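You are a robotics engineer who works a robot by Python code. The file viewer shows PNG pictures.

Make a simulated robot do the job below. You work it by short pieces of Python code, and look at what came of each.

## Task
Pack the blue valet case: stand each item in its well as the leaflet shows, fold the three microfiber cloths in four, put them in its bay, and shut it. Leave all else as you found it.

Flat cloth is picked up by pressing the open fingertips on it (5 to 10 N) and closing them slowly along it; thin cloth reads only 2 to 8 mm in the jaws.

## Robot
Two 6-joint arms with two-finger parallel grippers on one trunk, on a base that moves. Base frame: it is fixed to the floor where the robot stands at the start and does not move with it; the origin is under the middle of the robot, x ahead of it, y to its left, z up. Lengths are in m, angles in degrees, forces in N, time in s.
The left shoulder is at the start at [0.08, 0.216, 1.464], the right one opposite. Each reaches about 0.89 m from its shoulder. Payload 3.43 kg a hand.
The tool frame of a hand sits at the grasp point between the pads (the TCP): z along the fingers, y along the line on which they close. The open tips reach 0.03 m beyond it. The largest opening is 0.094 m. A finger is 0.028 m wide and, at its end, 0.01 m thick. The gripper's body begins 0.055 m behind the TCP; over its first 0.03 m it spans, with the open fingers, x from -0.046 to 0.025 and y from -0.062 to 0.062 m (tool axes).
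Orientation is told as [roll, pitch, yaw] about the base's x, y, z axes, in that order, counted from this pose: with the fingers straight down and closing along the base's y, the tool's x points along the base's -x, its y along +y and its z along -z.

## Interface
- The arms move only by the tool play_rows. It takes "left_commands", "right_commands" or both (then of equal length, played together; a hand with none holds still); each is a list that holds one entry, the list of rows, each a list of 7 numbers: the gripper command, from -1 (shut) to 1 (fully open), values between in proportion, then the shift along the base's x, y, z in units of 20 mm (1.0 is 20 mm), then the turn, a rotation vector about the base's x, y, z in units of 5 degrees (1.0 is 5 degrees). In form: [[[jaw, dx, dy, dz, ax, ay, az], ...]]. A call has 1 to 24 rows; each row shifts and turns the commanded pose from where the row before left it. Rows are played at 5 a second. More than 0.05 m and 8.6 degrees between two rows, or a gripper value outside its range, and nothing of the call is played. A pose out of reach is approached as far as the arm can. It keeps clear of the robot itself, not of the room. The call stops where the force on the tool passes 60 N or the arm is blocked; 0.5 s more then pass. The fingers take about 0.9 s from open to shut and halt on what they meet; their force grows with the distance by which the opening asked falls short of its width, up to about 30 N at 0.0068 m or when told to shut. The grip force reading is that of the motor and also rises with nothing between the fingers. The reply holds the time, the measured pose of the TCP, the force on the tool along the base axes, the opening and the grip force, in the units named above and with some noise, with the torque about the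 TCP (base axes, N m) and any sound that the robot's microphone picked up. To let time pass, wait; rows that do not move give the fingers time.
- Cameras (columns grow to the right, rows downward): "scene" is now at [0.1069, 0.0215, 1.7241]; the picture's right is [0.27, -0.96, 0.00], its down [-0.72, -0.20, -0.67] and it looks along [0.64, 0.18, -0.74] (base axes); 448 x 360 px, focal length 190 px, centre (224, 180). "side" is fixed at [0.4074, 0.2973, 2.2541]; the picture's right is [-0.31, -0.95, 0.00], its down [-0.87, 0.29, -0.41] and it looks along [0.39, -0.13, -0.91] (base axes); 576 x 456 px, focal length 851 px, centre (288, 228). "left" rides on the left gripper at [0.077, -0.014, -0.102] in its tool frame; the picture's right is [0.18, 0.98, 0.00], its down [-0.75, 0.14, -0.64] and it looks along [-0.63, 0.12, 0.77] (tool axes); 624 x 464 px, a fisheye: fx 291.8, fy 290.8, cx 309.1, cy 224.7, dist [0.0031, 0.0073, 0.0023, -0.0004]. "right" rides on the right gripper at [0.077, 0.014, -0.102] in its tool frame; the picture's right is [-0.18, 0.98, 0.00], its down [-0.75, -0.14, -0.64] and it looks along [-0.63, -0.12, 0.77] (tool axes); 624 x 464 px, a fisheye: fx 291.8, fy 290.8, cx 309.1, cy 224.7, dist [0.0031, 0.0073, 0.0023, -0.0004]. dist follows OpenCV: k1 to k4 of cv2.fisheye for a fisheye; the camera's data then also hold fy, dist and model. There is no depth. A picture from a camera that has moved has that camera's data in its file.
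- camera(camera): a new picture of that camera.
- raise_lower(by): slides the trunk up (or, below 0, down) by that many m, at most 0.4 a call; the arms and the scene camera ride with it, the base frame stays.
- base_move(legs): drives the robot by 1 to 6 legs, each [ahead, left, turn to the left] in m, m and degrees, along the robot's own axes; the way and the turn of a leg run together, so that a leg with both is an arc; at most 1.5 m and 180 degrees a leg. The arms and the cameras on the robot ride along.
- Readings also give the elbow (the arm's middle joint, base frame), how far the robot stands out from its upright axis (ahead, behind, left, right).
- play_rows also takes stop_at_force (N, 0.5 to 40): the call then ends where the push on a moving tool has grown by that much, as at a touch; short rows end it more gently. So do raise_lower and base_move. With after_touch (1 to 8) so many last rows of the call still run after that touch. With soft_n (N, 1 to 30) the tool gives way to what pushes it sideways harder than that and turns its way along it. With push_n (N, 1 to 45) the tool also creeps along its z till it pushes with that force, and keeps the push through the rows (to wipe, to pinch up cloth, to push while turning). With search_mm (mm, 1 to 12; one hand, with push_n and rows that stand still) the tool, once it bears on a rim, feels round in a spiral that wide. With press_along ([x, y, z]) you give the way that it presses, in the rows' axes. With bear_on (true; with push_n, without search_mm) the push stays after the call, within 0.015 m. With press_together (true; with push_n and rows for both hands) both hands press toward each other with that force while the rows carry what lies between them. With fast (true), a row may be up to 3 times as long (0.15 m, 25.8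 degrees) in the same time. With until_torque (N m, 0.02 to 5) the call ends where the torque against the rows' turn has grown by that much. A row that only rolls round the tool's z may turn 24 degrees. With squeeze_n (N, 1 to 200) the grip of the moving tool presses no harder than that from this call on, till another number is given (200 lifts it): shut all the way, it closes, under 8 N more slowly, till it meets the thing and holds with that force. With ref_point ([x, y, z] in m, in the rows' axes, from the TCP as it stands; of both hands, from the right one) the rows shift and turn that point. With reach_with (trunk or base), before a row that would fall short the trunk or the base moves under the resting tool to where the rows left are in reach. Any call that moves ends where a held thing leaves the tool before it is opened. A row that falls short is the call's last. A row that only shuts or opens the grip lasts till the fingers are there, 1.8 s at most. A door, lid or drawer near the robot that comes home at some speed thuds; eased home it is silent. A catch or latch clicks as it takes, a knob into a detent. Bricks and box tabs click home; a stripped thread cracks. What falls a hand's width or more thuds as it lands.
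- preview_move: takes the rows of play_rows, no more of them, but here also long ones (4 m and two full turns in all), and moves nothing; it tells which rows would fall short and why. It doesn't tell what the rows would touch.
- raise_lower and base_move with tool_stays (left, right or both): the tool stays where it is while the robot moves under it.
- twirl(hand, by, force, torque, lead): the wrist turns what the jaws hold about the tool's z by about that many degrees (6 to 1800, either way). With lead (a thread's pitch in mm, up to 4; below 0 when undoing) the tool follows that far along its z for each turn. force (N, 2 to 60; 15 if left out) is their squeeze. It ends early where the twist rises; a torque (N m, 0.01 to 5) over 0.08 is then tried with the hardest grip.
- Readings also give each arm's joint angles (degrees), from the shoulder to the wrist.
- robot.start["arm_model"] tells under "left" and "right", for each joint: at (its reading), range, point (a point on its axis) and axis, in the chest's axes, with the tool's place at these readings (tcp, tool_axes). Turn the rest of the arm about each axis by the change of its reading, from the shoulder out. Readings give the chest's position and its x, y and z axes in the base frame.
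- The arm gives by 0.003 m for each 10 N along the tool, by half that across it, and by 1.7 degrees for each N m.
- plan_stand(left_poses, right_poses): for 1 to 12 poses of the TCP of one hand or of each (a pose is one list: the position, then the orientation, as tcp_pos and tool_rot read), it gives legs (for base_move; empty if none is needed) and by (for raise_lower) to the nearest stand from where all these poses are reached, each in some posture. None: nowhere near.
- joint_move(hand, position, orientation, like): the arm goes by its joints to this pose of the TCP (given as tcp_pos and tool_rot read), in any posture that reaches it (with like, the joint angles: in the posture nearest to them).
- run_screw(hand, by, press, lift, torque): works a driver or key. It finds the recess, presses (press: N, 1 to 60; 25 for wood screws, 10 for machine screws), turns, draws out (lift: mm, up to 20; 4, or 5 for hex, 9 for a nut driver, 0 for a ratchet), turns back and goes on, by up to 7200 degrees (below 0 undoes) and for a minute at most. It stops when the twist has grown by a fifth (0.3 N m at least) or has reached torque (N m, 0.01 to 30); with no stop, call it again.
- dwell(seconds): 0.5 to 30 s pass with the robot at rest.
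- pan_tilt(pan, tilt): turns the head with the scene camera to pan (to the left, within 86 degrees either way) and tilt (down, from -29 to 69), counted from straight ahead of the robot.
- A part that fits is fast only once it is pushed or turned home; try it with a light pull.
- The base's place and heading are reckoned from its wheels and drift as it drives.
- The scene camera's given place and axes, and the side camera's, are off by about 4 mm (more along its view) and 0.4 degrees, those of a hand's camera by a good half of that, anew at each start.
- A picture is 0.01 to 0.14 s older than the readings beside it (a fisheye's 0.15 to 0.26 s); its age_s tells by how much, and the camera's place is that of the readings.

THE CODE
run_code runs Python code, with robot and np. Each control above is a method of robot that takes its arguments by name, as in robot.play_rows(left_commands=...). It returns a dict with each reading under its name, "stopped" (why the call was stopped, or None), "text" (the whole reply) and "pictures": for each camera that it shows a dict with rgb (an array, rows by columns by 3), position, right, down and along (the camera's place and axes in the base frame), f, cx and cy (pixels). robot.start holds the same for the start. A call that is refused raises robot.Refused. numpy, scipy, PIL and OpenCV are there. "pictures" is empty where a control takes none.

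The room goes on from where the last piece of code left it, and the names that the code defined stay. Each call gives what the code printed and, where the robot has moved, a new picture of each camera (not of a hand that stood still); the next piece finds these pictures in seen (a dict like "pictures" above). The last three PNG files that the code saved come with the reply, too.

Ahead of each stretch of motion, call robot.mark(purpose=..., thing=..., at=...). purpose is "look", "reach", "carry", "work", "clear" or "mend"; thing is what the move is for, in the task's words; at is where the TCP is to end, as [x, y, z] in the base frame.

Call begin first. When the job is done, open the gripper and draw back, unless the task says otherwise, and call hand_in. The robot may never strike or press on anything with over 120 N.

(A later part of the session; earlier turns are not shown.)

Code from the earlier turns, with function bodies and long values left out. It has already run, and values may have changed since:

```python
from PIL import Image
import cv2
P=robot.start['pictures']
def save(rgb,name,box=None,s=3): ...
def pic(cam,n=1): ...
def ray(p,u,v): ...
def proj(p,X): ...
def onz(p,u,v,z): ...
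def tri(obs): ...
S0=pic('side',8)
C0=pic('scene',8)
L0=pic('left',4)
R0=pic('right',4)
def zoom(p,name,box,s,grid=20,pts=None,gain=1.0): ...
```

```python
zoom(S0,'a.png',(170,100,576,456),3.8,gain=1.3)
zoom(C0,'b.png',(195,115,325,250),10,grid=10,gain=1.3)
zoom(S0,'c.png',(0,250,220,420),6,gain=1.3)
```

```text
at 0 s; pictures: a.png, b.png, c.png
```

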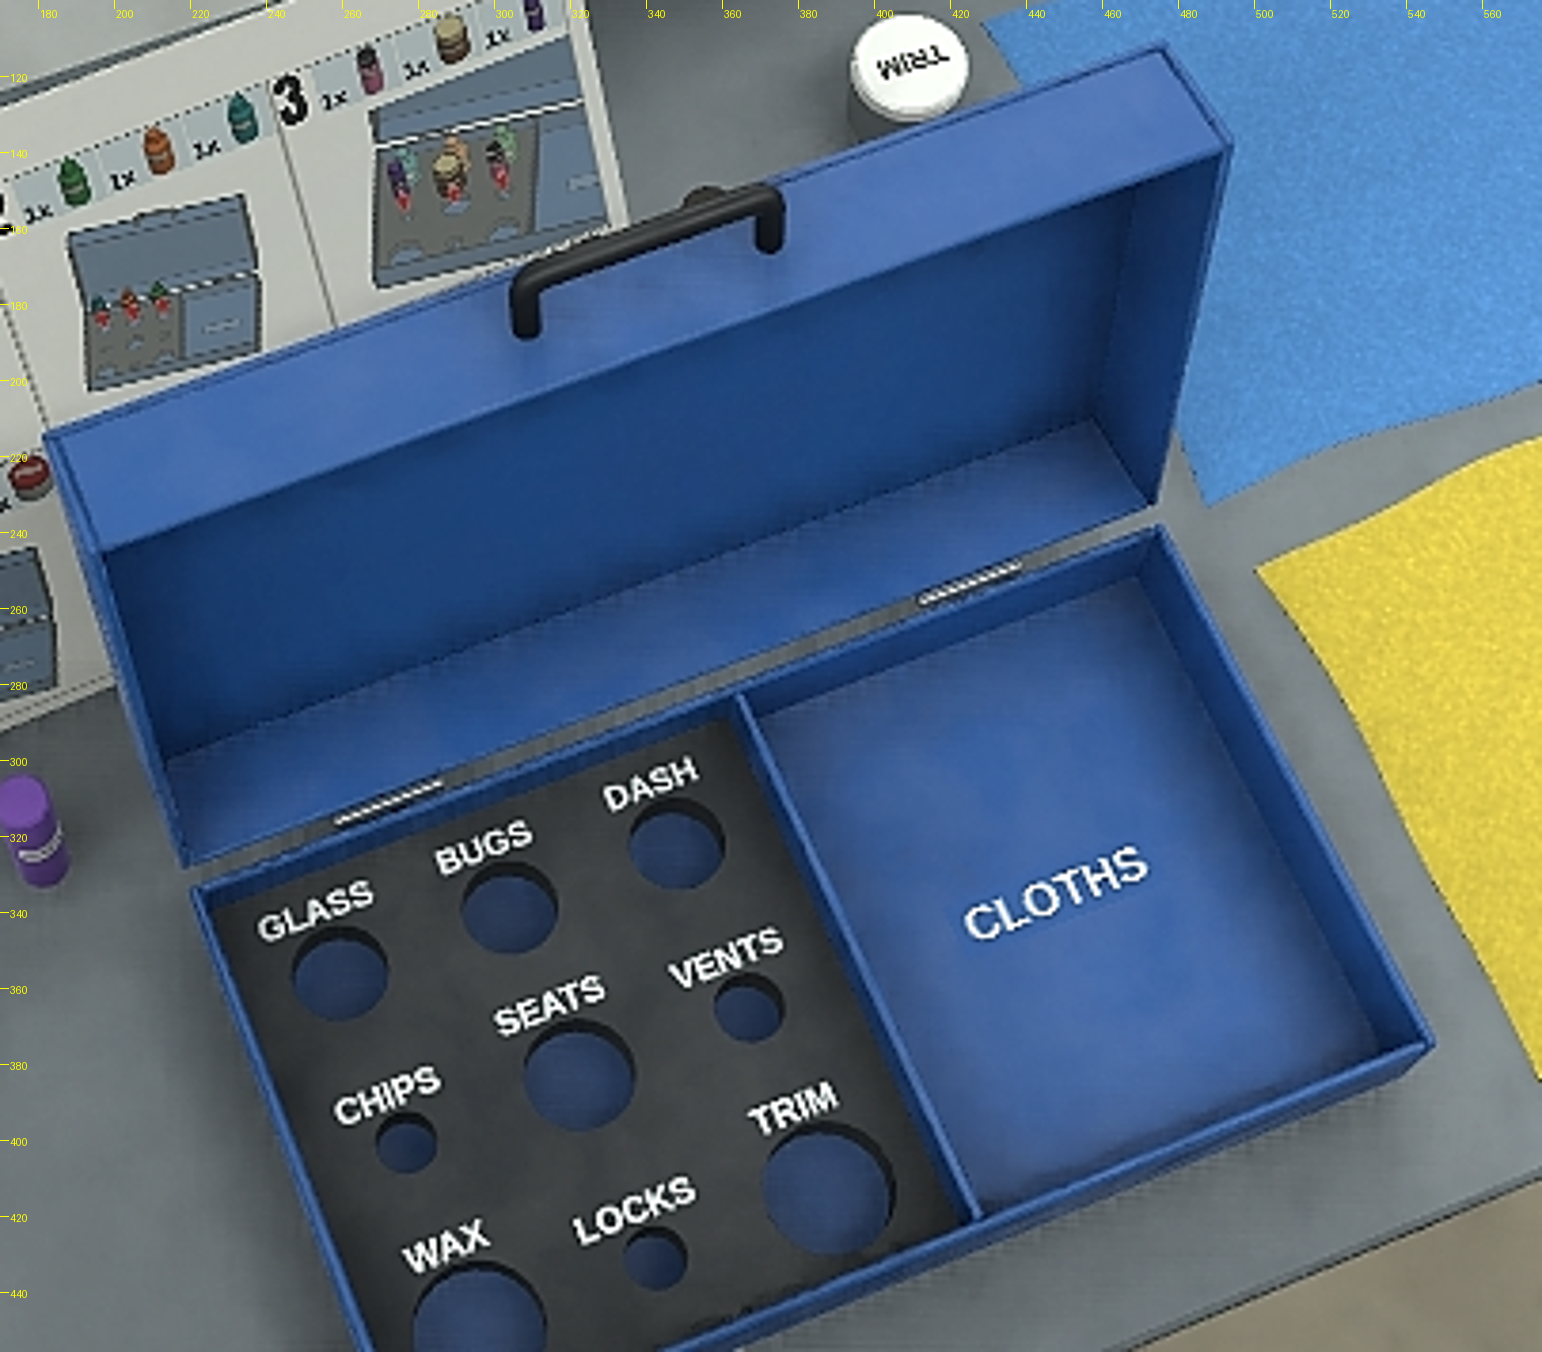

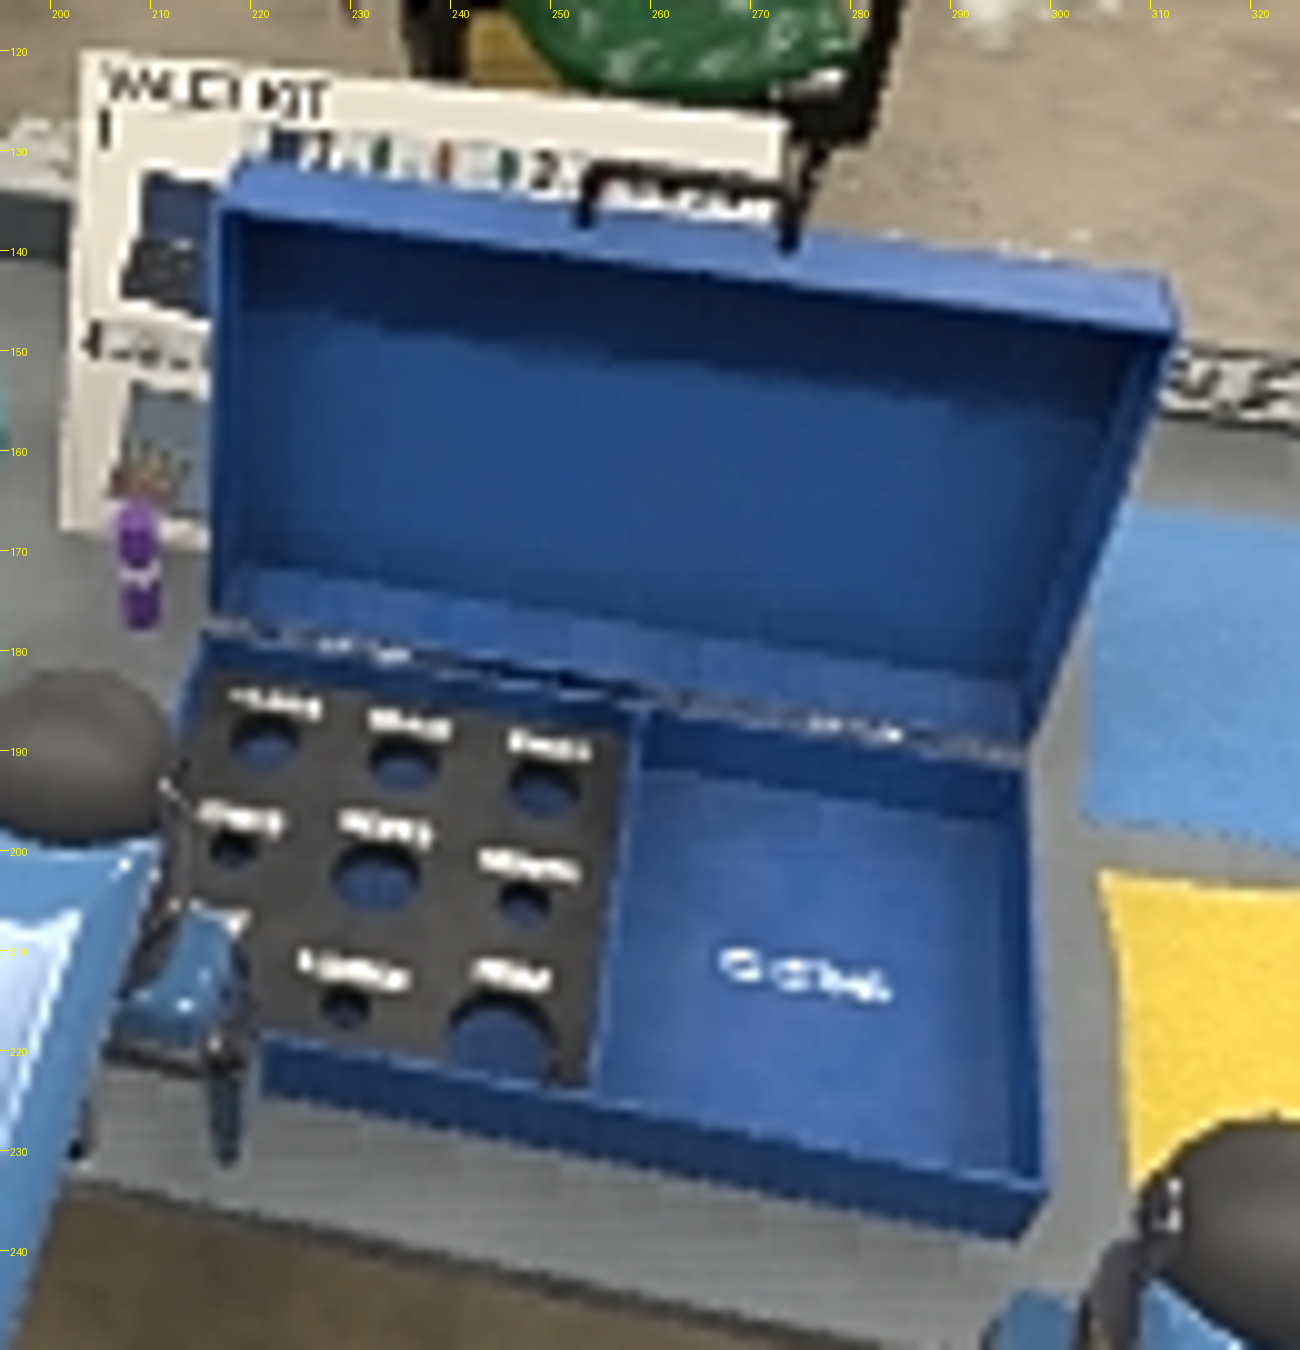

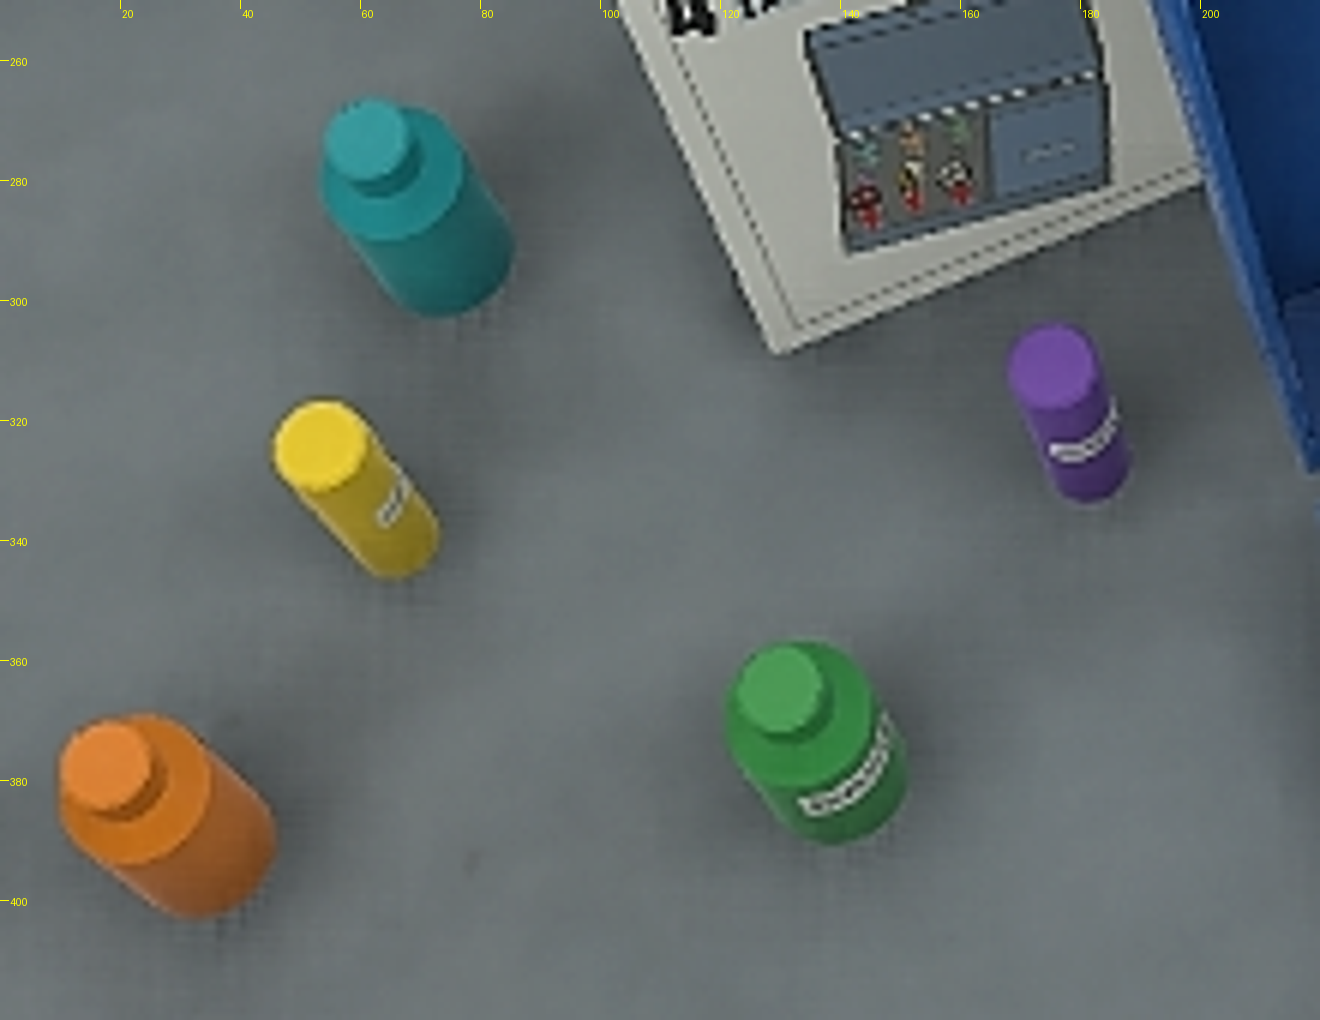

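```python
sa=lambda x,y:(170+x/3.8,100+y/3.8)
cb=lambda x,y:(195+x/10,115+y/10)
sc=lambda x,y:(x/6,250+y/6)
ca=lambda x,y:(90+x/8,110+y/8)
M={'caseBL':(sa(192,888),cb(203,635)),'caseBR':(sa(1160,526),cb(1028,768)),'caseFR':(sa(1434,1044),cb(1048,1190)),
'caseFRbot':(sa(1410,1070),cb(1020,1241)),
'lidTL':(sa(100,553),cb(218,208)),'lidTR':(sa(1232,146),cb(1180,336)),'lidTLb':(sa(44,433),cb(238,160)),'lidTRb':(sa(1165,43),cb(1165,280)),
'hL':(sa(526,330),cb(585,222)),'hR':(sa(769,244),cb(790,245)),'hLt':(sa(524,290),cb(592,172)),'hRt':(sa(768,198),cb(797,190)),
'GLASS':(sa(340,973),cb(265,742)),'BUGS':(sa(510,907),cb(403,764)),'DASH':(sa(677,843),cb(543,789)),
'CHIPS':(sa(406,1142),cb(232,848)),'SEATS':(sa(579,1075),cb(375,876)),'VENTS':(sa(749,1007),cb(524,903)),'LOCKS':(sa(655,1258),cb(346,1008)),'TRIM':(sa(829,1188),cb(503,1037)),
'yelBL':(sa(1254,570),cb(1098,871)),'bluFL':(sa(1208,508),cb(1082,820)),
'teal':(sc(367,138),ca(808,314)),'yellow':(sc(321,445),ca(733,372)),'orange':(sc(106,766),ca(608,407)),'green':(sc(779,688),ca(799,484)),'purple':(sc(1053,366),ca(950,455)),
'leafBL':(sc(778,355),ca(889,463)),'leafTL':((66,167.5),ca(905,82)),'leafTR':((318.5,73.5),cb(785,120))}
W={}
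for k,(a,b) in M.items():
    X,e=tri([(S0,*a),(C0,*b)]);W[k]=X;print(k,X,e)
```

```text
caseBL [0.8415 0.2767 0.8755] [array([-2.2,  2.6]), array([ 0.9, -0.3])]
caseBR [ 0.8711 -0.2033  0.8721] [array([-1.2,  0.8]), array([ 0.5, -0.1])]
caseFR [ 0.6077 -0.2181  0.872 ] [array([-1.3,  0.9]), array([ 0.6, -0.1])]
caseFRbot [ 0.6076 -0.2213  0.8186] [array([-1.9,  1.4]), array([ 0.8, -0.1])]
lidTL [0.8906 0.2761 1.1485] [array([-1.9,  2. ]), array([ 0.7, -0.2])]
lidTR [ 0.922  -0.1974  1.1429] [array([-1.3,  0.8]), array([ 0.5, -0.1])]
lidTLb [0.9493 0.2829 1.1384] [array([-2.1,  2.1]), array([ 0.8, -0.2])]
lidTRb [ 0.9781 -0.1947  1.1348] [array([-1.4,  0.8]), array([ 0.5, -0.1])]
hL [0.9306 0.0942 1.1468] [array([-1.1,  0.9]), array([ 0.4, -0.1])]
hR [ 0.9358 -0.0078  1.1487] [array([-0.7,  0.5]), array([ 0.3, -0.1])]
hLt [0.9336 0.0945 1.1746] [array([-1.1,  0.9]), array([ 0.4, -0.1])]
hRt [ 0.9401 -0.0056  1.1782] [array([-1. ,  0.8]), array([ 0.4, -0.1])]
GLASS [0.7918 0.2242 0.8491] [array([-2. ,  2.3]), array([ 0.8, -0.3])]
BUGS [0.7973 0.1421 0.849 ] [array([-1.8,  1.9]), array([ 0.7, -0.2])]
DASH [0.803  0.0599 0.8464] [array([-1.7,  1.7]), array([ 0.7, -0.2])]
CHIPS [0.7096 0.2198 0.8535] [array([-1.9,  2.4]), array([ 0.8, -0.3])]
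SEATS [0.7148 0.1382 0.8502] [array([-1.9,  2.2]), array([ 0.8, -0.3])]
VENTS [0.7213 0.0554 0.8468] [array([-1.7,  1.7]), array([ 0.7, -0.2])]
LOCKS [0.6297 0.133  0.848 ] [array([-1.8,  2.2]), array([ 0.8, -0.3])]
TRIM [0.6351 0.0502 0.8468] [array([-1.5,  1.6]), array([ 0.7, -0.2])]
yelBL [ 0.8554 -0.259   0.8136] [array([-0.9,  0.6]), array([ 0.4, -0.1])]
bluFL [ 0.8926 -0.2509  0.8124] [array([-1.2,  0.8]), array([ 0.5, -0.1])]
teal [1.0156 0.5011 0.9149] [array([-1.9,  2.2]), array([ 0.7, -0.2])]
yellow [0.9315 0.5318 0.9143] [array([-1.7,  2.2]), array([ 0.7, -0.2])]
orange [0.8584 0.6027 0.9231] [array([-1.8,  2.4]), array([ 0.7, -0.2])]
green [0.8242 0.4293 0.9189] [array([-1.9,  2.5]), array([ 0.8, -0.3])]
purple [0.893  0.3356 0.9088] [array([-1.6,  1.8]), array([ 0.6, -0.2])]
leafBL [0.9518 0.4143 0.8241] [array([-1.8,  2.1]), array([ 0.7, -0.2])]
leafTL [1.1048 0.4316 1.0904] [array([-2.5,  2.5]), array([ 0.8, -0.3])]
leafTR [1.1481 0.0025 1.0892] [array([-1.9,  1.4]), array([ 0.6, -0.2])]
at 0 s; pictures: none, as the robot has not moved
```

```python
zt=0.814
print('TRIM',onz(S0,409.5,116.5,0.86),'VENTS',onz(S0,357,155,0.91),'SEATS',onz(C0,187,208.5,0.875))
cr=lambda x,y:(260+x/7,120+y/7)
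for n,q in dict(tFL=ca(48,797),tBL=ca(524,207),tBR=cr(922,332),tF1=cr(0,876),tF2=cr(1316,1150),tR=cr(1316,1040),yBL=cr(314,574),yBR=cr(693,633),yFR=cr(806,1002),bFL=cr(302,540),bFR=cr(675,615),bBR=cr(622,367),p1=cr(820,712),p2=cr(1085,715),p3=cr(1040,855),p4=cr(920,680)).items():
    print(n,onz(C0,*q,zt))
print('bBL',onz(S0,428,105.5,zt),'bBR',onz(S0,560,67,zt),'rail',onz(S0,323,95,zt),onz(S0,576,10,zt))
for h in (0.2,0.3,0.4):print('base',onz(C0,210,322,h),onz(C0,270,352,h))
for poses in ([[1.016,0.501,0.89,0,0,0]],[[1.016,0.501,0.89,0,0,0],[0.8,0.06,0.9,0,0,0],[0.858,0.6,0.89,0,0,0]],[[1.016,0.501,0.89,0,-25,0],[0.8,0.06,0.9,0,-25,0],[0.858,0.6,0.89,0,-25,0],[0.63,0.13,0.9,0,-25,0]]):
    print(robot.plan_stand(left_poses=poses))
for poses in ([[1.17,-0.15,0.85,0,0,0]],[[1.17,-0.15,0.85,0,-30,0]],[[1.09,-0.03,0.89,0,-30,0]],[[1.09,-0.03,0.89,0,0,0]]):
    print(robot.plan_stand(right_poses=poses))
```

```text
TRIM [ 1.1488 -0.1926  0.86  ] VENTS [ 1.0768 -0.0555  0.91  ] SEATS [0.593  0.3611 0.875 ]
tFL [0.4823 0.8763 0.814 ]
tBL [1.2061 0.9072 0.814 ]
tBR [ 1.314  -0.8289  0.814 ]
tF1 [ 0.5271 -0.0443  0.814 ]
tF2 [ 0.5732 -0.8495  0.814 ]
tR [ 0.6486 -0.8807  0.814 ]
yBL [ 0.855  -0.2572  0.814 ]
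yBR [ 0.8773 -0.5499  0.814 ]
yFR [ 0.5856 -0.5685  0.814 ]
bFL [ 0.8887 -0.2475  0.814 ]
bFR [ 0.8921 -0.539   0.814 ]
bBR [ 1.1835 -0.54    0.814 ]
p1 [ 0.826  -0.6304  0.814 ]
p2 [ 0.878  -0.8251  0.814 ]
p3 [ 0.7419 -0.7526  0.814 ]
p4 [ 0.8782 -0.7125  0.814 ]
bBL [ 1.1853 -0.253   0.814 ] bBR [ 1.186  -0.5415  0.814 ] rail [ 1.274  -0.0635  0.814 ] [ 1.3053 -0.6361  0.814 ]
base [0.2159 0.1458 0.2   ] [ 0.1761 -0.2429  0.2   ]
base [0.2088 0.1377 0.3   ] [ 0.1715 -0.2255  0.3   ]
base [0.2016 0.1295 0.4   ] [ 0.167  -0.2082  0.4   ]
{'stopped': None, 'text': 'legs: [[0.375, 0.225, 0.0]]\nby: -0.2', 'legs': [[0.375, 0.225, 0.0]], 'by': -0.2, 'pictures': {}}
{'stopped': None, 'text': 'legs: [[0.375, 0.15, 0.0], [0.0, 0.0, -15.0]]\nby: -0.1', 'legs': [[0.375, 0.15, 0.0], [0.0, 0.0, -15.0]], 'by': -0.1, 'pictures': {}}
{'stopped': None, 'text': 'legs: [[0.375, 0.075, 0.0], [0.0, 0.0, -15.0]]\nby: -0.1', 'legs': [[0.375, 0.075, 0.0], [0.0, 0.0, -15.0]], 'by': -0.1, 'pictures': {}}
{'stopped': None, 'text': 'legs: [[0.375, 0.0, 0.0], [0.0, 0.0, 30.0]]\nby: -0.3', 'legs': [[0.375, 0.0, 0.0], [0.0, 0.0, 30.0]], 'by': -0.3, 'pictures': {}}
{'stopped': None, 'text': 'legs: [[0.375, 0.0, 0.0], [0.0, 0.0, 30.0]]\nby: -0.3', 'legs': [[0.375, 0.0, 0.0], [0.0, 0.0, 30.0]], 'by': -0.3, 'pictures': {}}
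{'stopped': None, 'text': 'legs: [[0.375, 0.15, 0.0]]\nby: -0.3', 'legs': [[0.375, 0.15, 0.0]], 'by': -0.3, 'pictures': {}}
{'stopped': None, 'text': 'legs: [[0.375, 0.0, 0.0], [0.0, 0.0, 30.0]]\nby: -0.2', 'legs': [[0.375, 0.0, 0.0], [0.0, 0.0, 30.0]], 'by': -0.2, 'pictures': {}}
at 0 s; pictures: scene, side
```

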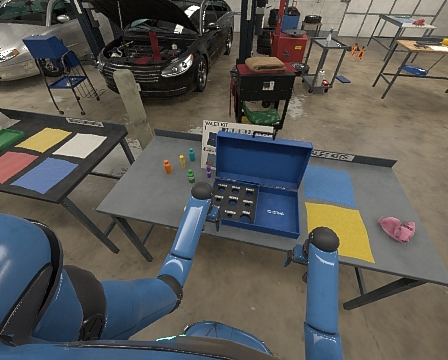

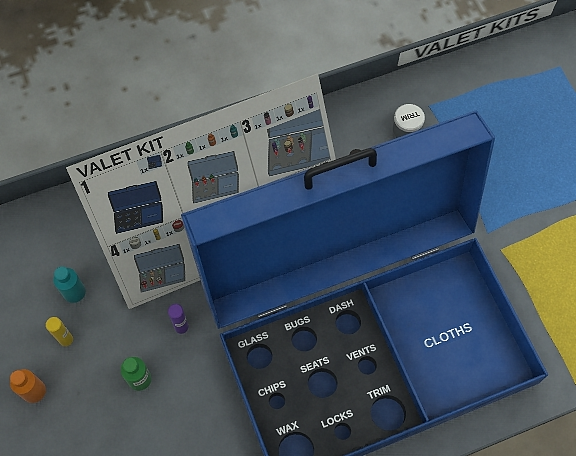

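```python
from scipy.spatial.transform import Rotation as Rot
from scipy.optimize import least_squares
AM=robot.start['arm_model']
R_0=np.diag([-1.,1,-1])
def rpy2R(r): return Rot.from_euler('xyz',r,degrees=True).as_matrix()@R_0
def R2rpy(R): return Rot.from_matrix(R@R_0.T).as_euler('xyz',degrees=True)
def rv(v): return cv2.Rodrigues(np.asarray(v,float))[0]
def Rz(a): return rv([0,0,np.radians(a)])
def ori(yaw=0,tilt=0,taz=None):
    # yaw about vertical; tilt = fingers point toward azimuth taz (default yaw)
    if taz is None: taz=yaw
    ax=np.array([np.sin(np.radians(taz)),-np.cos(np.radians(taz)),0])
    return rv(ax*np.radians(tilt))@Rz(yaw)@R_0
IDX=[0,1,3,4,5,6]
def fk(h,q):
    m=AM[h];R=np.eye(3);t=np.zeros(3);pts=[];axs=[]
    for i in range(7):
        p=np.array(m['point'][i]);a=np.array(m['axis'][i],float)
        pts.append(R@p+t)
        if i==2: axs.append(a);continue
        a/=np.linalg.norm(a);axs.append(R@a)
        Ri=rv(a*np.radians(q[i]-m['at'][i]))
        t=R@(p-Ri@p)+t;R=R@Ri
    return R@np.array(m['tcp'])+t,R@np.array(m['tool_axes']).T,np.array(pts),np.array(axs)
def ik(h,p,R,q0,it=60):
    q=np.array(q0,float);rg=np.array(AM[h]['range'])
    for _ in range(it):
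        P_,R_,pts,axs=fk(h,q)
        e=np.r_[p-P_,0.3*Rot.from_matrix(R@R_.T).as_rotvec()]
        if np.linalg.norm(e)<2e-4:break
        J=np.array([np.r_[np.cross(axs[i],P_-pts[i]),0.3*axs[i]] for i in IDX]).T
        dq=J.T@np.linalg.solve(J@J.T+2e-4*np.eye(6),e)
        dq*=min(1,0.4/np.abs(dq).max())
        q[IDX]+=np.degrees(dq);q=np.clip(q,rg[:,0],rg[:,1])
    return q,np.linalg.norm(e)
def ikw(h,p,R,stand,q0=None):
    x,y,hd,z=stand;Rb=Rz(hd);o=np.array([x,y,z])
    q,e=ik(h,Rb.T@(np.array(p)-o),Rb.T@R,AM[h]['at'] if q0 is None else q0)
    pts=fk(h,q)[2]@Rb.T+o
    return q,e,pts
print(fk('left',AM['left']['at'])[:2], ori(0,20)[:,2],R2rpy(ori(0,20)))
T={'green':(0.824,0.429,0.885),'orange':(0.858,0.603,0.885),'teal':(1.016,0.501,0.885),'yellow':(0.93,0.53,0.89),'purple':(0.893,0.336,0.89),'SEATS':(0.593,0.36,0.87),
 'wG':(0.792,0.224,0.89),'wGup':(0.78,0.224,0.97),'wD':(0.803,0.06,0.89),'wDup':(0.79,0.06,0.97),'wC':(0.71,0.22,0.89),'wCup':(0.71,0.22,0.97),'wS':(0.715,0.138,0.88),'wSup':(0.715,0.138,0.96),'wL':(0.63,0.133,0.89),'wLup':(0.63,0.133,0.97)}
for st,tilt in (((0.30,0.15,0,1.464),20),((0.34,0.15,0,1.464),15),((0.30,0.15,0,1.40),20)):
    print(st,tilt)
    for k,p in T.items():
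        q,e,pts=ikw('left',p,ori(0,tilt),st);print('  ',k,q.round(0),round(e,4),pts[3].round(2))
```

```text
(array([ 0.4888,  0.2048, -0.4646]), array([[-1.    , -0.0023, -0.0016],
       [-0.0023,  1.    ,  0.0008],
       [ 0.0016,  0.0008, -1.    ]])) [ 0.342   0.     -0.9397] [  0. -20.   0.]
(0.3, 0.15, 0, 1.464) 20
   green [ 10.   4.   0.  88.   3. -72. -10.] 0.0001 [0.44 0.38 1.11]
   orange [ 30.  20.   0.  66.  11. -69. -32.] 0.0 [0.52 0.44 1.14]
   teal [ 13.  55.   0.   2.   7. -38. -18.] 0.0183 [0.69 0.44 1.29]
   yellow [ 19.  27.   0.  56.   7. -64. -21.] 0.0001 [0.57 0.43 1.16]
   purple [ -4.  15.   0.  75.  -1. -70.   4.] 0.0002 [0.51 0.36 1.12]
   SEATS [ -2. -33.   0. 116.  -1. -63.   3.] 0.0 [0.21 0.37 1.14]
   wG [-22.   2.   0.  91.  -8. -74.  23.] 0.0 [0.43 0.35 1.1 ]
   wGup [-23.   1.   0. 106.  -8. -89.  22.] 0.0 [0.42 0.35 1.1 ]
   wD [-41.  19.   0.  69. -14. -73.  43.] 0.0001 [0.49 0.27 1.13]
   wDup [-42.  17.   0.  86. -13. -88.  41.] 0.0 [0.48 0.27 1.13]
   wC [-29.  -9.   0. 103. -10. -76.  30.] 0.0 [0.36 0.38 1.1 ]
   wCup [-29.  -8.   0. 116. -10. -90.  28.] 0.0001 [0.37 0.37 1.1 ]
   wS [-41.  -1.   0.  92. -13. -76.  42.] 0.0 [0.4  0.35 1.1 ]
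   wSup [-41.  -1.   0. 106. -13. -90.  39.] 0.0 [0.41 0.34 1.1 ]
   wL [-52. -10.   0. 103. -16. -81.  53.] 0.0002 [0.36 0.39 1.1 ]
   wLup [-52.  -9.   0. 117. -16. -95.  49.] 0.0001 [0.37 0.38 1.1 ]
(0.34, 0.15, 0, 1.464) 15
   green [ 10.   0.   0.  93.   3. -78. -10.] 0.0 [0.46 0.37 1.1 ]
   orange [ 32.  16.   0.  73.   8. -76. -33.] 0.0 [0.54 0.44 1.13]
   teal [ 14.  42.   0.  29.   4. -56. -16.] 0.0 [0.68 0.43 1.22]
   yellow [ 20.  22.   0.  65.   5. -73. -21.] 0.0 [0.58 0.42 1.14]
   purple [ -4.  11.   0.  81.  -1. -77.   4.] 0.0 [0.52 0.36 1.11]
   SEATS [ -3. -37.   0. 118.  -1. -66.   3.] 0.0001 [0.23 0.37 1.15]
   wG [-24.  -1.   0.  95.  -6. -81.  24.] 0.0001 [0.45 0.35 1.1 ]
   wGup [-25.  -2.   0. 111.  -6. -95.  23.] 0.0 [0.44 0.35 1.1 ]
   wD [-43.  15.   0.  75. -10. -79.  44.] 0.0 [0.52 0.28 1.12]
   wDup [-44.  14.   0.  91. -10. -94.  42.] 0.0 [0.51 0.28 1.12]
   wC [-32. -12.   0. 106.  -8. -81.  32.] 0.0 [0.38 0.39 1.1 ]
   wCup [-32. -11.   0. 120.  -8. -96.  30.] 0.0 [0.39 0.38 1.1 ]
   wS [-43.  -4.   0.  96. -10. -82.  44.] 0.0 [0.43 0.36 1.1 ]
   wSup [-43.  -3.   0. 110. -10. -96.  41.] 0.0 [0.43 0.35 1.1 ]
   wL [-56. -12.   0. 106. -12. -86.  56.] 0.0 [0.4 0.4 1.1]
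   wLup [ -56.  -11.    0.  120.  -13. -100.   53.] 0.0 [0.4  0.39 1.1 ]
(0.3, 0.15, 0, 1.4) 20
   green [ 10.   4.   0.  99.   3. -83.  -9.] 0.0 [0.44 0.38 1.04]
   orange [ 30.  19.   0.  79.  10. -81. -30.] 0.0 [0.51 0.44 1.07]
   teal [ 13.  43.   0.  39.   5. -63. -15.] 0.0 [0.65 0.43 1.16]
   yellow [ 19.  25.   0.  70.   7. -77. -19.] 0.0 [0.56 0.43 1.09]
   purple [ -4.  14.   0.  87.  -1. -81.   4.] 0.0 [0.5  0.36 1.06]
   SEATS [ -2. -35.   0. 128.  -1. -73.   2.] 0.0 [0.2  0.37 1.08]
   wG [-22.   3.   0. 102.  -8. -86.  22.] 0.0 [0.43 0.35 1.04]
   wGup [ -23.    4.    0.  115.   -8. -100.   21.] 0.0 [0.44 0.34 1.04]
   wD [-41.  18.   0.  81. -13. -84.  40.] 0.0 [0.49 0.27 1.07]
   wDup [-42.  19.   0.  95. -13. -98.  38.] 0.0 [0.49 0.26 1.07]
   wC [-29.  -9.   0. 114. -10. -87.  28.] 0.0001 [0.36 0.37 1.04]
   wCup [ -29.   -5.    0.  125.  -10. -102.   26.] 0.0 [0.38 0.36 1.04]
   wS [-41.  -1.   0. 104. -13. -88.  39.] 0.0 [0.4  0.35 1.04]
   wSup [ -41.    2.    0.  115.  -13. -102.   36.] 0.0 [0.42 0.33 1.04]
   wL [-52.  -9.   0. 114. -16. -92.  50.] 0.0001 [0.37 0.38 1.04]
   wLup [ -52.   -6.    0.  126.  -16. -107.   46.] 0.0 [0.38 0.37 1.04]
at 0 s; pictures: none, as the robot has not moved
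```

```python
from scipy.ndimage import map_coordinates, gaussian_filter
def samp(p,uv,off=0.5):
    im=p['rgb'].astype(float); uv=np.asarray(uv)
    return np.stack([map_coordinates(im[...,c],[uv[...,1]-off,uv[...,0]-off],order=1,mode='nearest') for c in range(3)],-1)
def rect(p,z,xr,yr,res,name=None,gain=1.3,step=0.05,pts=None):
    from PIL import ImageDraw
    xs=np.arange(xr[1],xr[0],-res);ys=np.arange(yr[1],yr[0],-res)
    X,Y=np.meshgrid(xs,ys,indexing='ij')
    uv=proj(p,np.stack([X,Y,np.full_like(X,z)],-1))
    out=cv2.remap(p['rgb'],(uv[...,0]-.5).astype(np.float32),(uv[...,1]-.5).astype(np.float32),cv2.INTER_CUBIC)
    if name:
        im=Image.fromarray(np.clip(out*gain,0,255).astype(np.uint8));d=ImageDraw.Draw(im)
        for x in np.arange(np.ceil(xr[0]/step)*step,xr[1],step):
            v=(xr[1]-x)/res;d.line([0,v,10,v],fill=(255,255,0));d.text((12,v-5),'%.2f'%x,fill=(255,255,0))
            for y in np.arange(np.ceil(yr[0]/step)*step,yr[1],step):
                u=(yr[1]-y)/res;d.point([u,v],fill=(255,0,0));d.ellipse([u-1,v-1,u+1,v+1],fill=(255,0,0))
        for y in np.arange(np.ceil(yr[0]/step)*step,yr[1],step):
            u=(yr[1]-y)/res;d.line([u,0,u,10],fill=(255,255,0));d.text((u-10,12),'%.2f'%y,fill=(255,255,0))
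        if pts is not None:
            for q in pts:
                u=(yr[1]-q[1])/res;v=(xr[1]-q[0])/res;d.ellipse([u-2,v-2,u+2,v+2],fill=(255,0,255))
        im.save(name)
    return out
def circ(c,r,a0=0,a1=360,n=48):
    a=np.radians(np.linspace(a0,a1,n,endpoint=False));return np.array(c)+r*np.stack([np.cos(a),np.sin(a),0*a],-1)
def edges(p,c,r,w=0.004,a0=0,a1=360,n=48,score=None):
    a=np.radians(np.linspace(a0,a1,n,endpoint=False));rs=np.linspace(r-w,r+w,41)
    X=np.array(c)+rs[None,:,None]*np.stack([np.cos(a),np.sin(a),0*a],-1)[:,None,:]
    I=gaussian_filter(samp(p,proj(p,X)),(0,1.5,0));g=np.gradient(I,axis=1)
    s=np.linalg.norm(g,axis=-1) if score is None else score(g,I)
    k=s[:,2:-2].argmax(1)+2
    return X[np.arange(n),k],s[np.arange(n),k]
def fitc(p,c,r,w=0.004,a0=0,a1=360,score=None,fixr=False):
    c=np.array(c,float)
    for ww in (w,w*0.7,w*0.6):
        E,s=edges(p,c,r,ww,a0,a1,score=score)
        f=lambda v:np.hypot(E[:,0]-v[0],E[:,1]-v[1])-(r if fixr else v[2])
        o=least_squares(f,[c[0],c[1],r],loss='cauchy',f_scale=0.0004,x_scale=0.001);c[:2]=o.x[:2];r=r if fixr else o.x[2]
    return c,r,E,np.median(np.abs(o.fun))
zf=0.848
WS={};allp=[]
for k,px,r in (('GLASS',sa(340,973),.0215),('BUGS',sa(510,907),.0215),('DASH',sa(677,843),.0215),('CHIPS',sa(406,1142),.014),('SEATS',sa(579,1075),.025),('VENTS',sa(749,1007),.016),('LOCKS',sa(655,1258),.014),('TRIM',sa(829,1188),.03),('WAX',sa(479,1328),.03)):
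    c,r,E,e=fitc(S0,onz(S0,*px,zf),r,score=lambda g,I:np.maximum(g[...,0]*2.0,0)+np.maximum(-(g[...,2]-g[...,0]),0),a0=-110 if k=='WAX' else 0,a1=110 if k=='WAX' else 360)
    WS[k]=(c,r);print(k,c,round(2*r,4),round(e,5));allp+=list(E)
rect(S0,zf,(0.56,0.88),(-0.02,0.30),0.0003,'a.png',gain=1.8,pts=allp)
zoom(L0,'b.png',(0,60,624,340),2.5,gain=1.2)
```

```text
GLASS [0.7946 0.2198 0.848 ] 0.0438 0.00025
BUGS [0.7994 0.1382 0.848 ] 0.0438 0.00014
DASH [0.804  0.0563 0.848 ] 0.044 0.00016
CHIPS [0.7129 0.2153 0.848 ] 0.0274 0.00012
SEATS [0.7177 0.1335 0.848 ] 0.0501 0.00017
VENTS [0.7223 0.0517 0.848 ] 0.0317 0.00018
LOCKS [0.6317 0.1287 0.848 ] 0.0277 0.00015
TRIM [0.6359 0.0473 0.848 ] 0.0589 0.00035
WAX [0.6266 0.2107 0.848 ] 0.0589 0.00021
at 0 s; pictures: a.png, b.png
```

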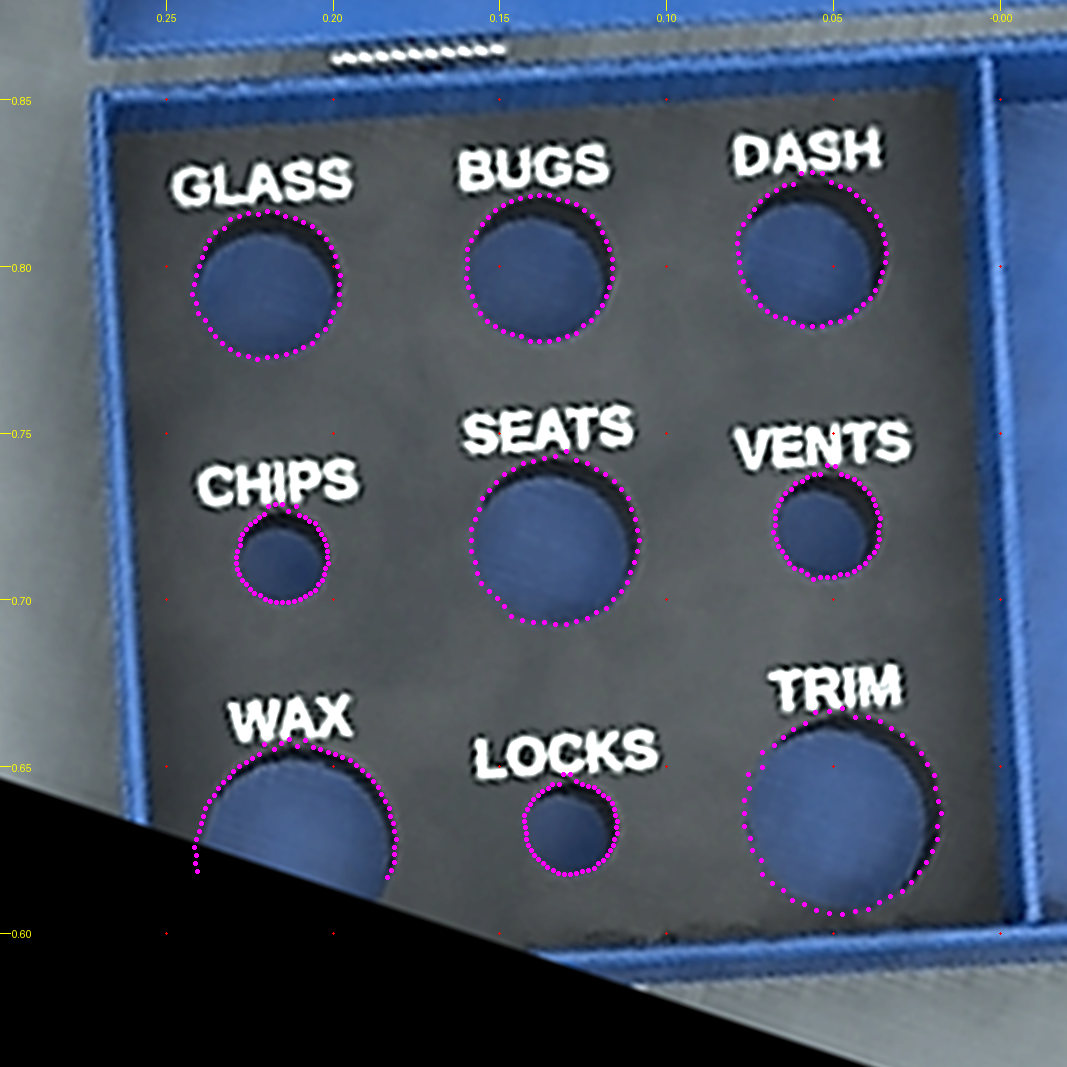

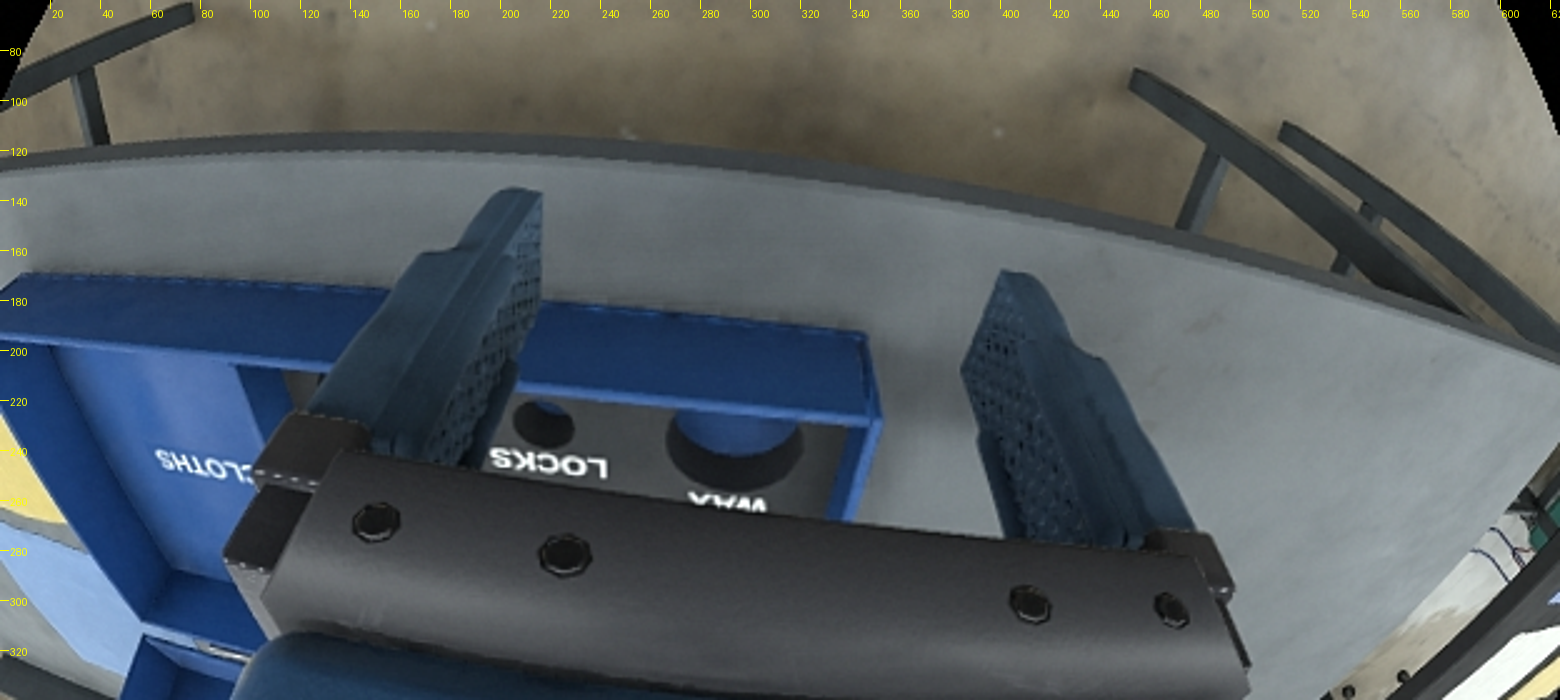

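```python
for k,px in (('LOCKS',(544/2.5,60+424/2.5)),('WAX',(734/2.5,60+445/2.5))):
    s=proj(S0,WS[k][0]);print(k,tri([(S0,*s),(L0,*px)]),onz(L0,*px,zf))
print('FLtop',onz(L0,881/2.5,60+420/2.5,0.873),'FLbot',onz(L0,865/2.5,60+334/2.5,zt))
# bottles: cap top, shoulder, bottom
B={}
allp=[]
for k,px,r,z in (('teal',sc(367,138),.0115,.917),('yellow',sc(321,445),.0125,.914),('orange',sc(106,766),.0115,.917),('green',sc(779,688),.0115,.917),('purple',sc(1053,366),.0125,.91)):
    c,r,E,e=fitc(S0,onz(S0,*px,z),r,w=0.003); B[k]=c;print(k,'top',c,round(2*r,4));allp+=list(proj(S0,E))
    if k in('teal','orange','green'):
        for zz in (0.897,zt): allp+=list(proj(S0,circ([c[0],c[1],zz],0.02)))
    else: allp+=list(proj(S0,circ([c[0],c[1],zt],0.012,n=24)))
zoom(S0,'c.png',(0,250,220,420),7,gain=1.3,pts=allp)
```

```text
LOCKS (array([0.6284, 0.1307, 0.868 ]), [array([ 0.3, -0. ]), array([0.3, 0.1])]) [0.647  0.1252 0.848 ]
WAX (array([0.6229, 0.2129, 0.8703]), [array([-0.4,  0.3]), array([-0.8,  0.1])]) [0.643 0.216 0.848]
FLtop [0.5952 0.271  0.873 ] FLbot [0.5921 0.2694 0.814 ]
teal top [1.017  0.4972 0.917 ] 0.0234
yellow top [0.9343 0.5288 0.914 ] 0.0251
orange top [0.8636 0.601  0.917 ] 0.0236
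green top [0.8272 0.4253 0.917 ] 0.0226
purple top [0.894 0.333 0.91 ] 0.0238
at 0 s; pictures: c.png
```

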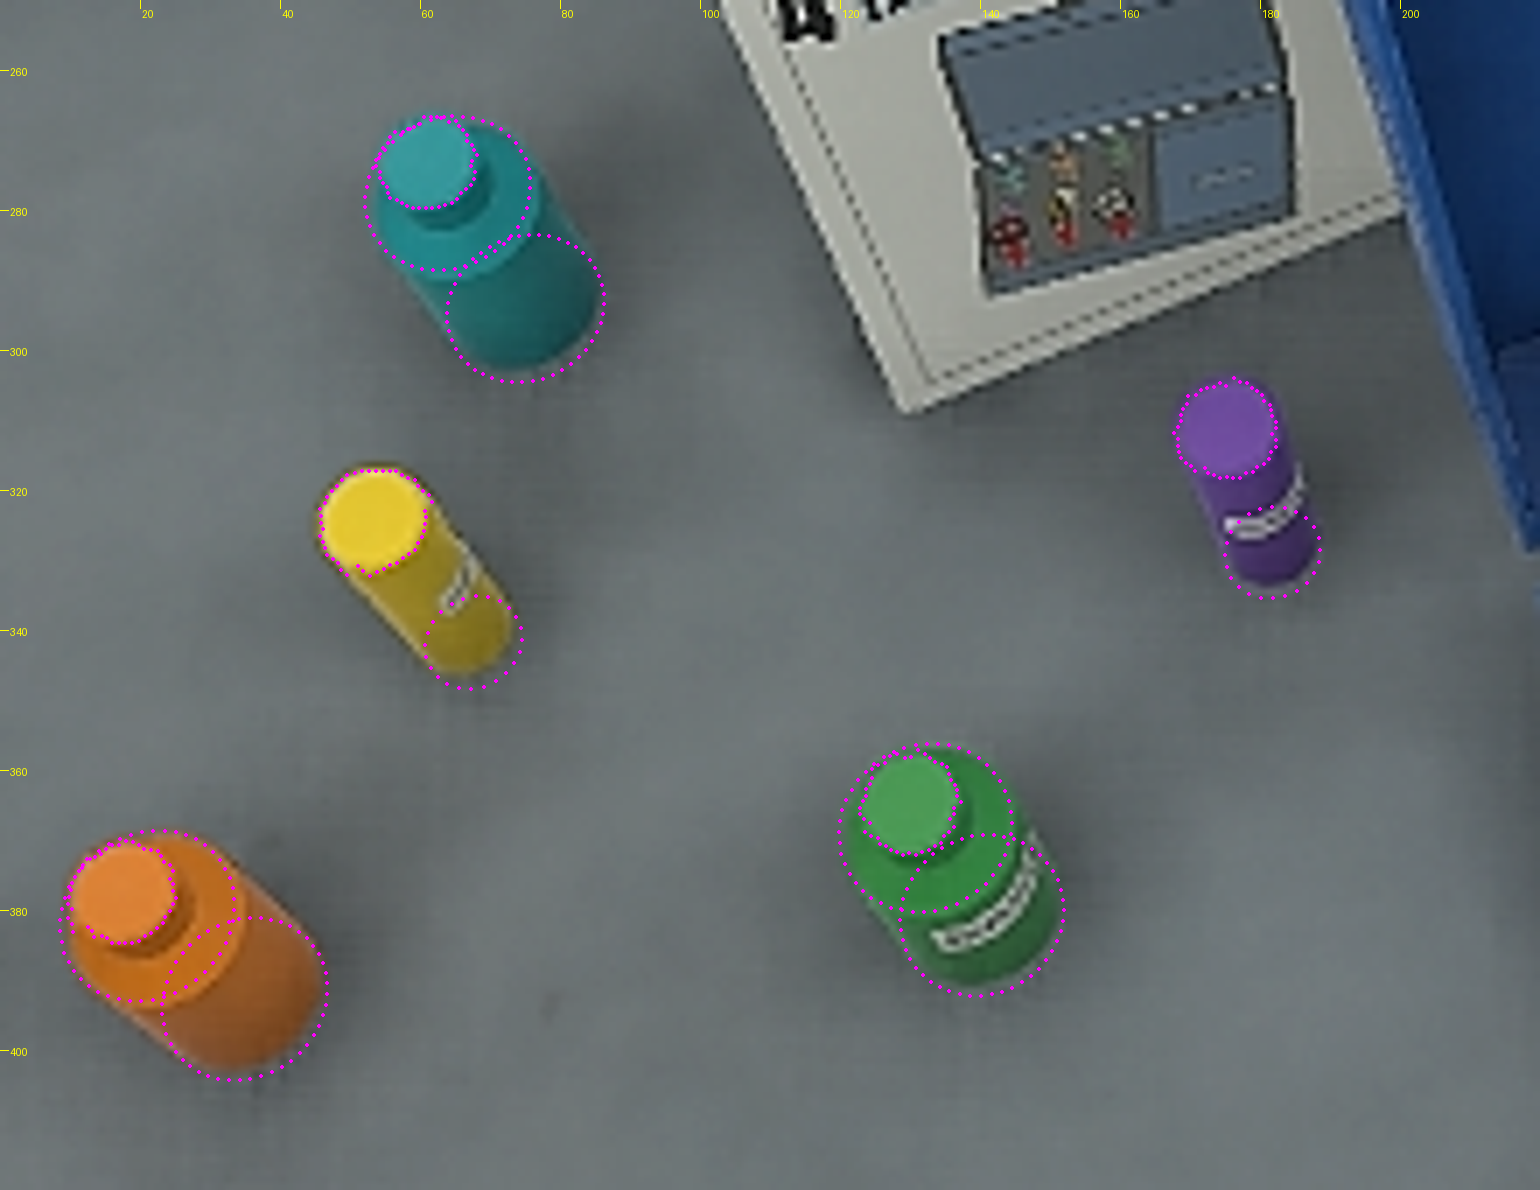

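```python
zoom(R0,'a.png',(300,160,624,400),4.7,gain=1.6)
zoom(L0,'b.png',(0,150,370,350),4.2,gain=1.4)
```

```text
at 0 s; pictures: a.png, b.png
```

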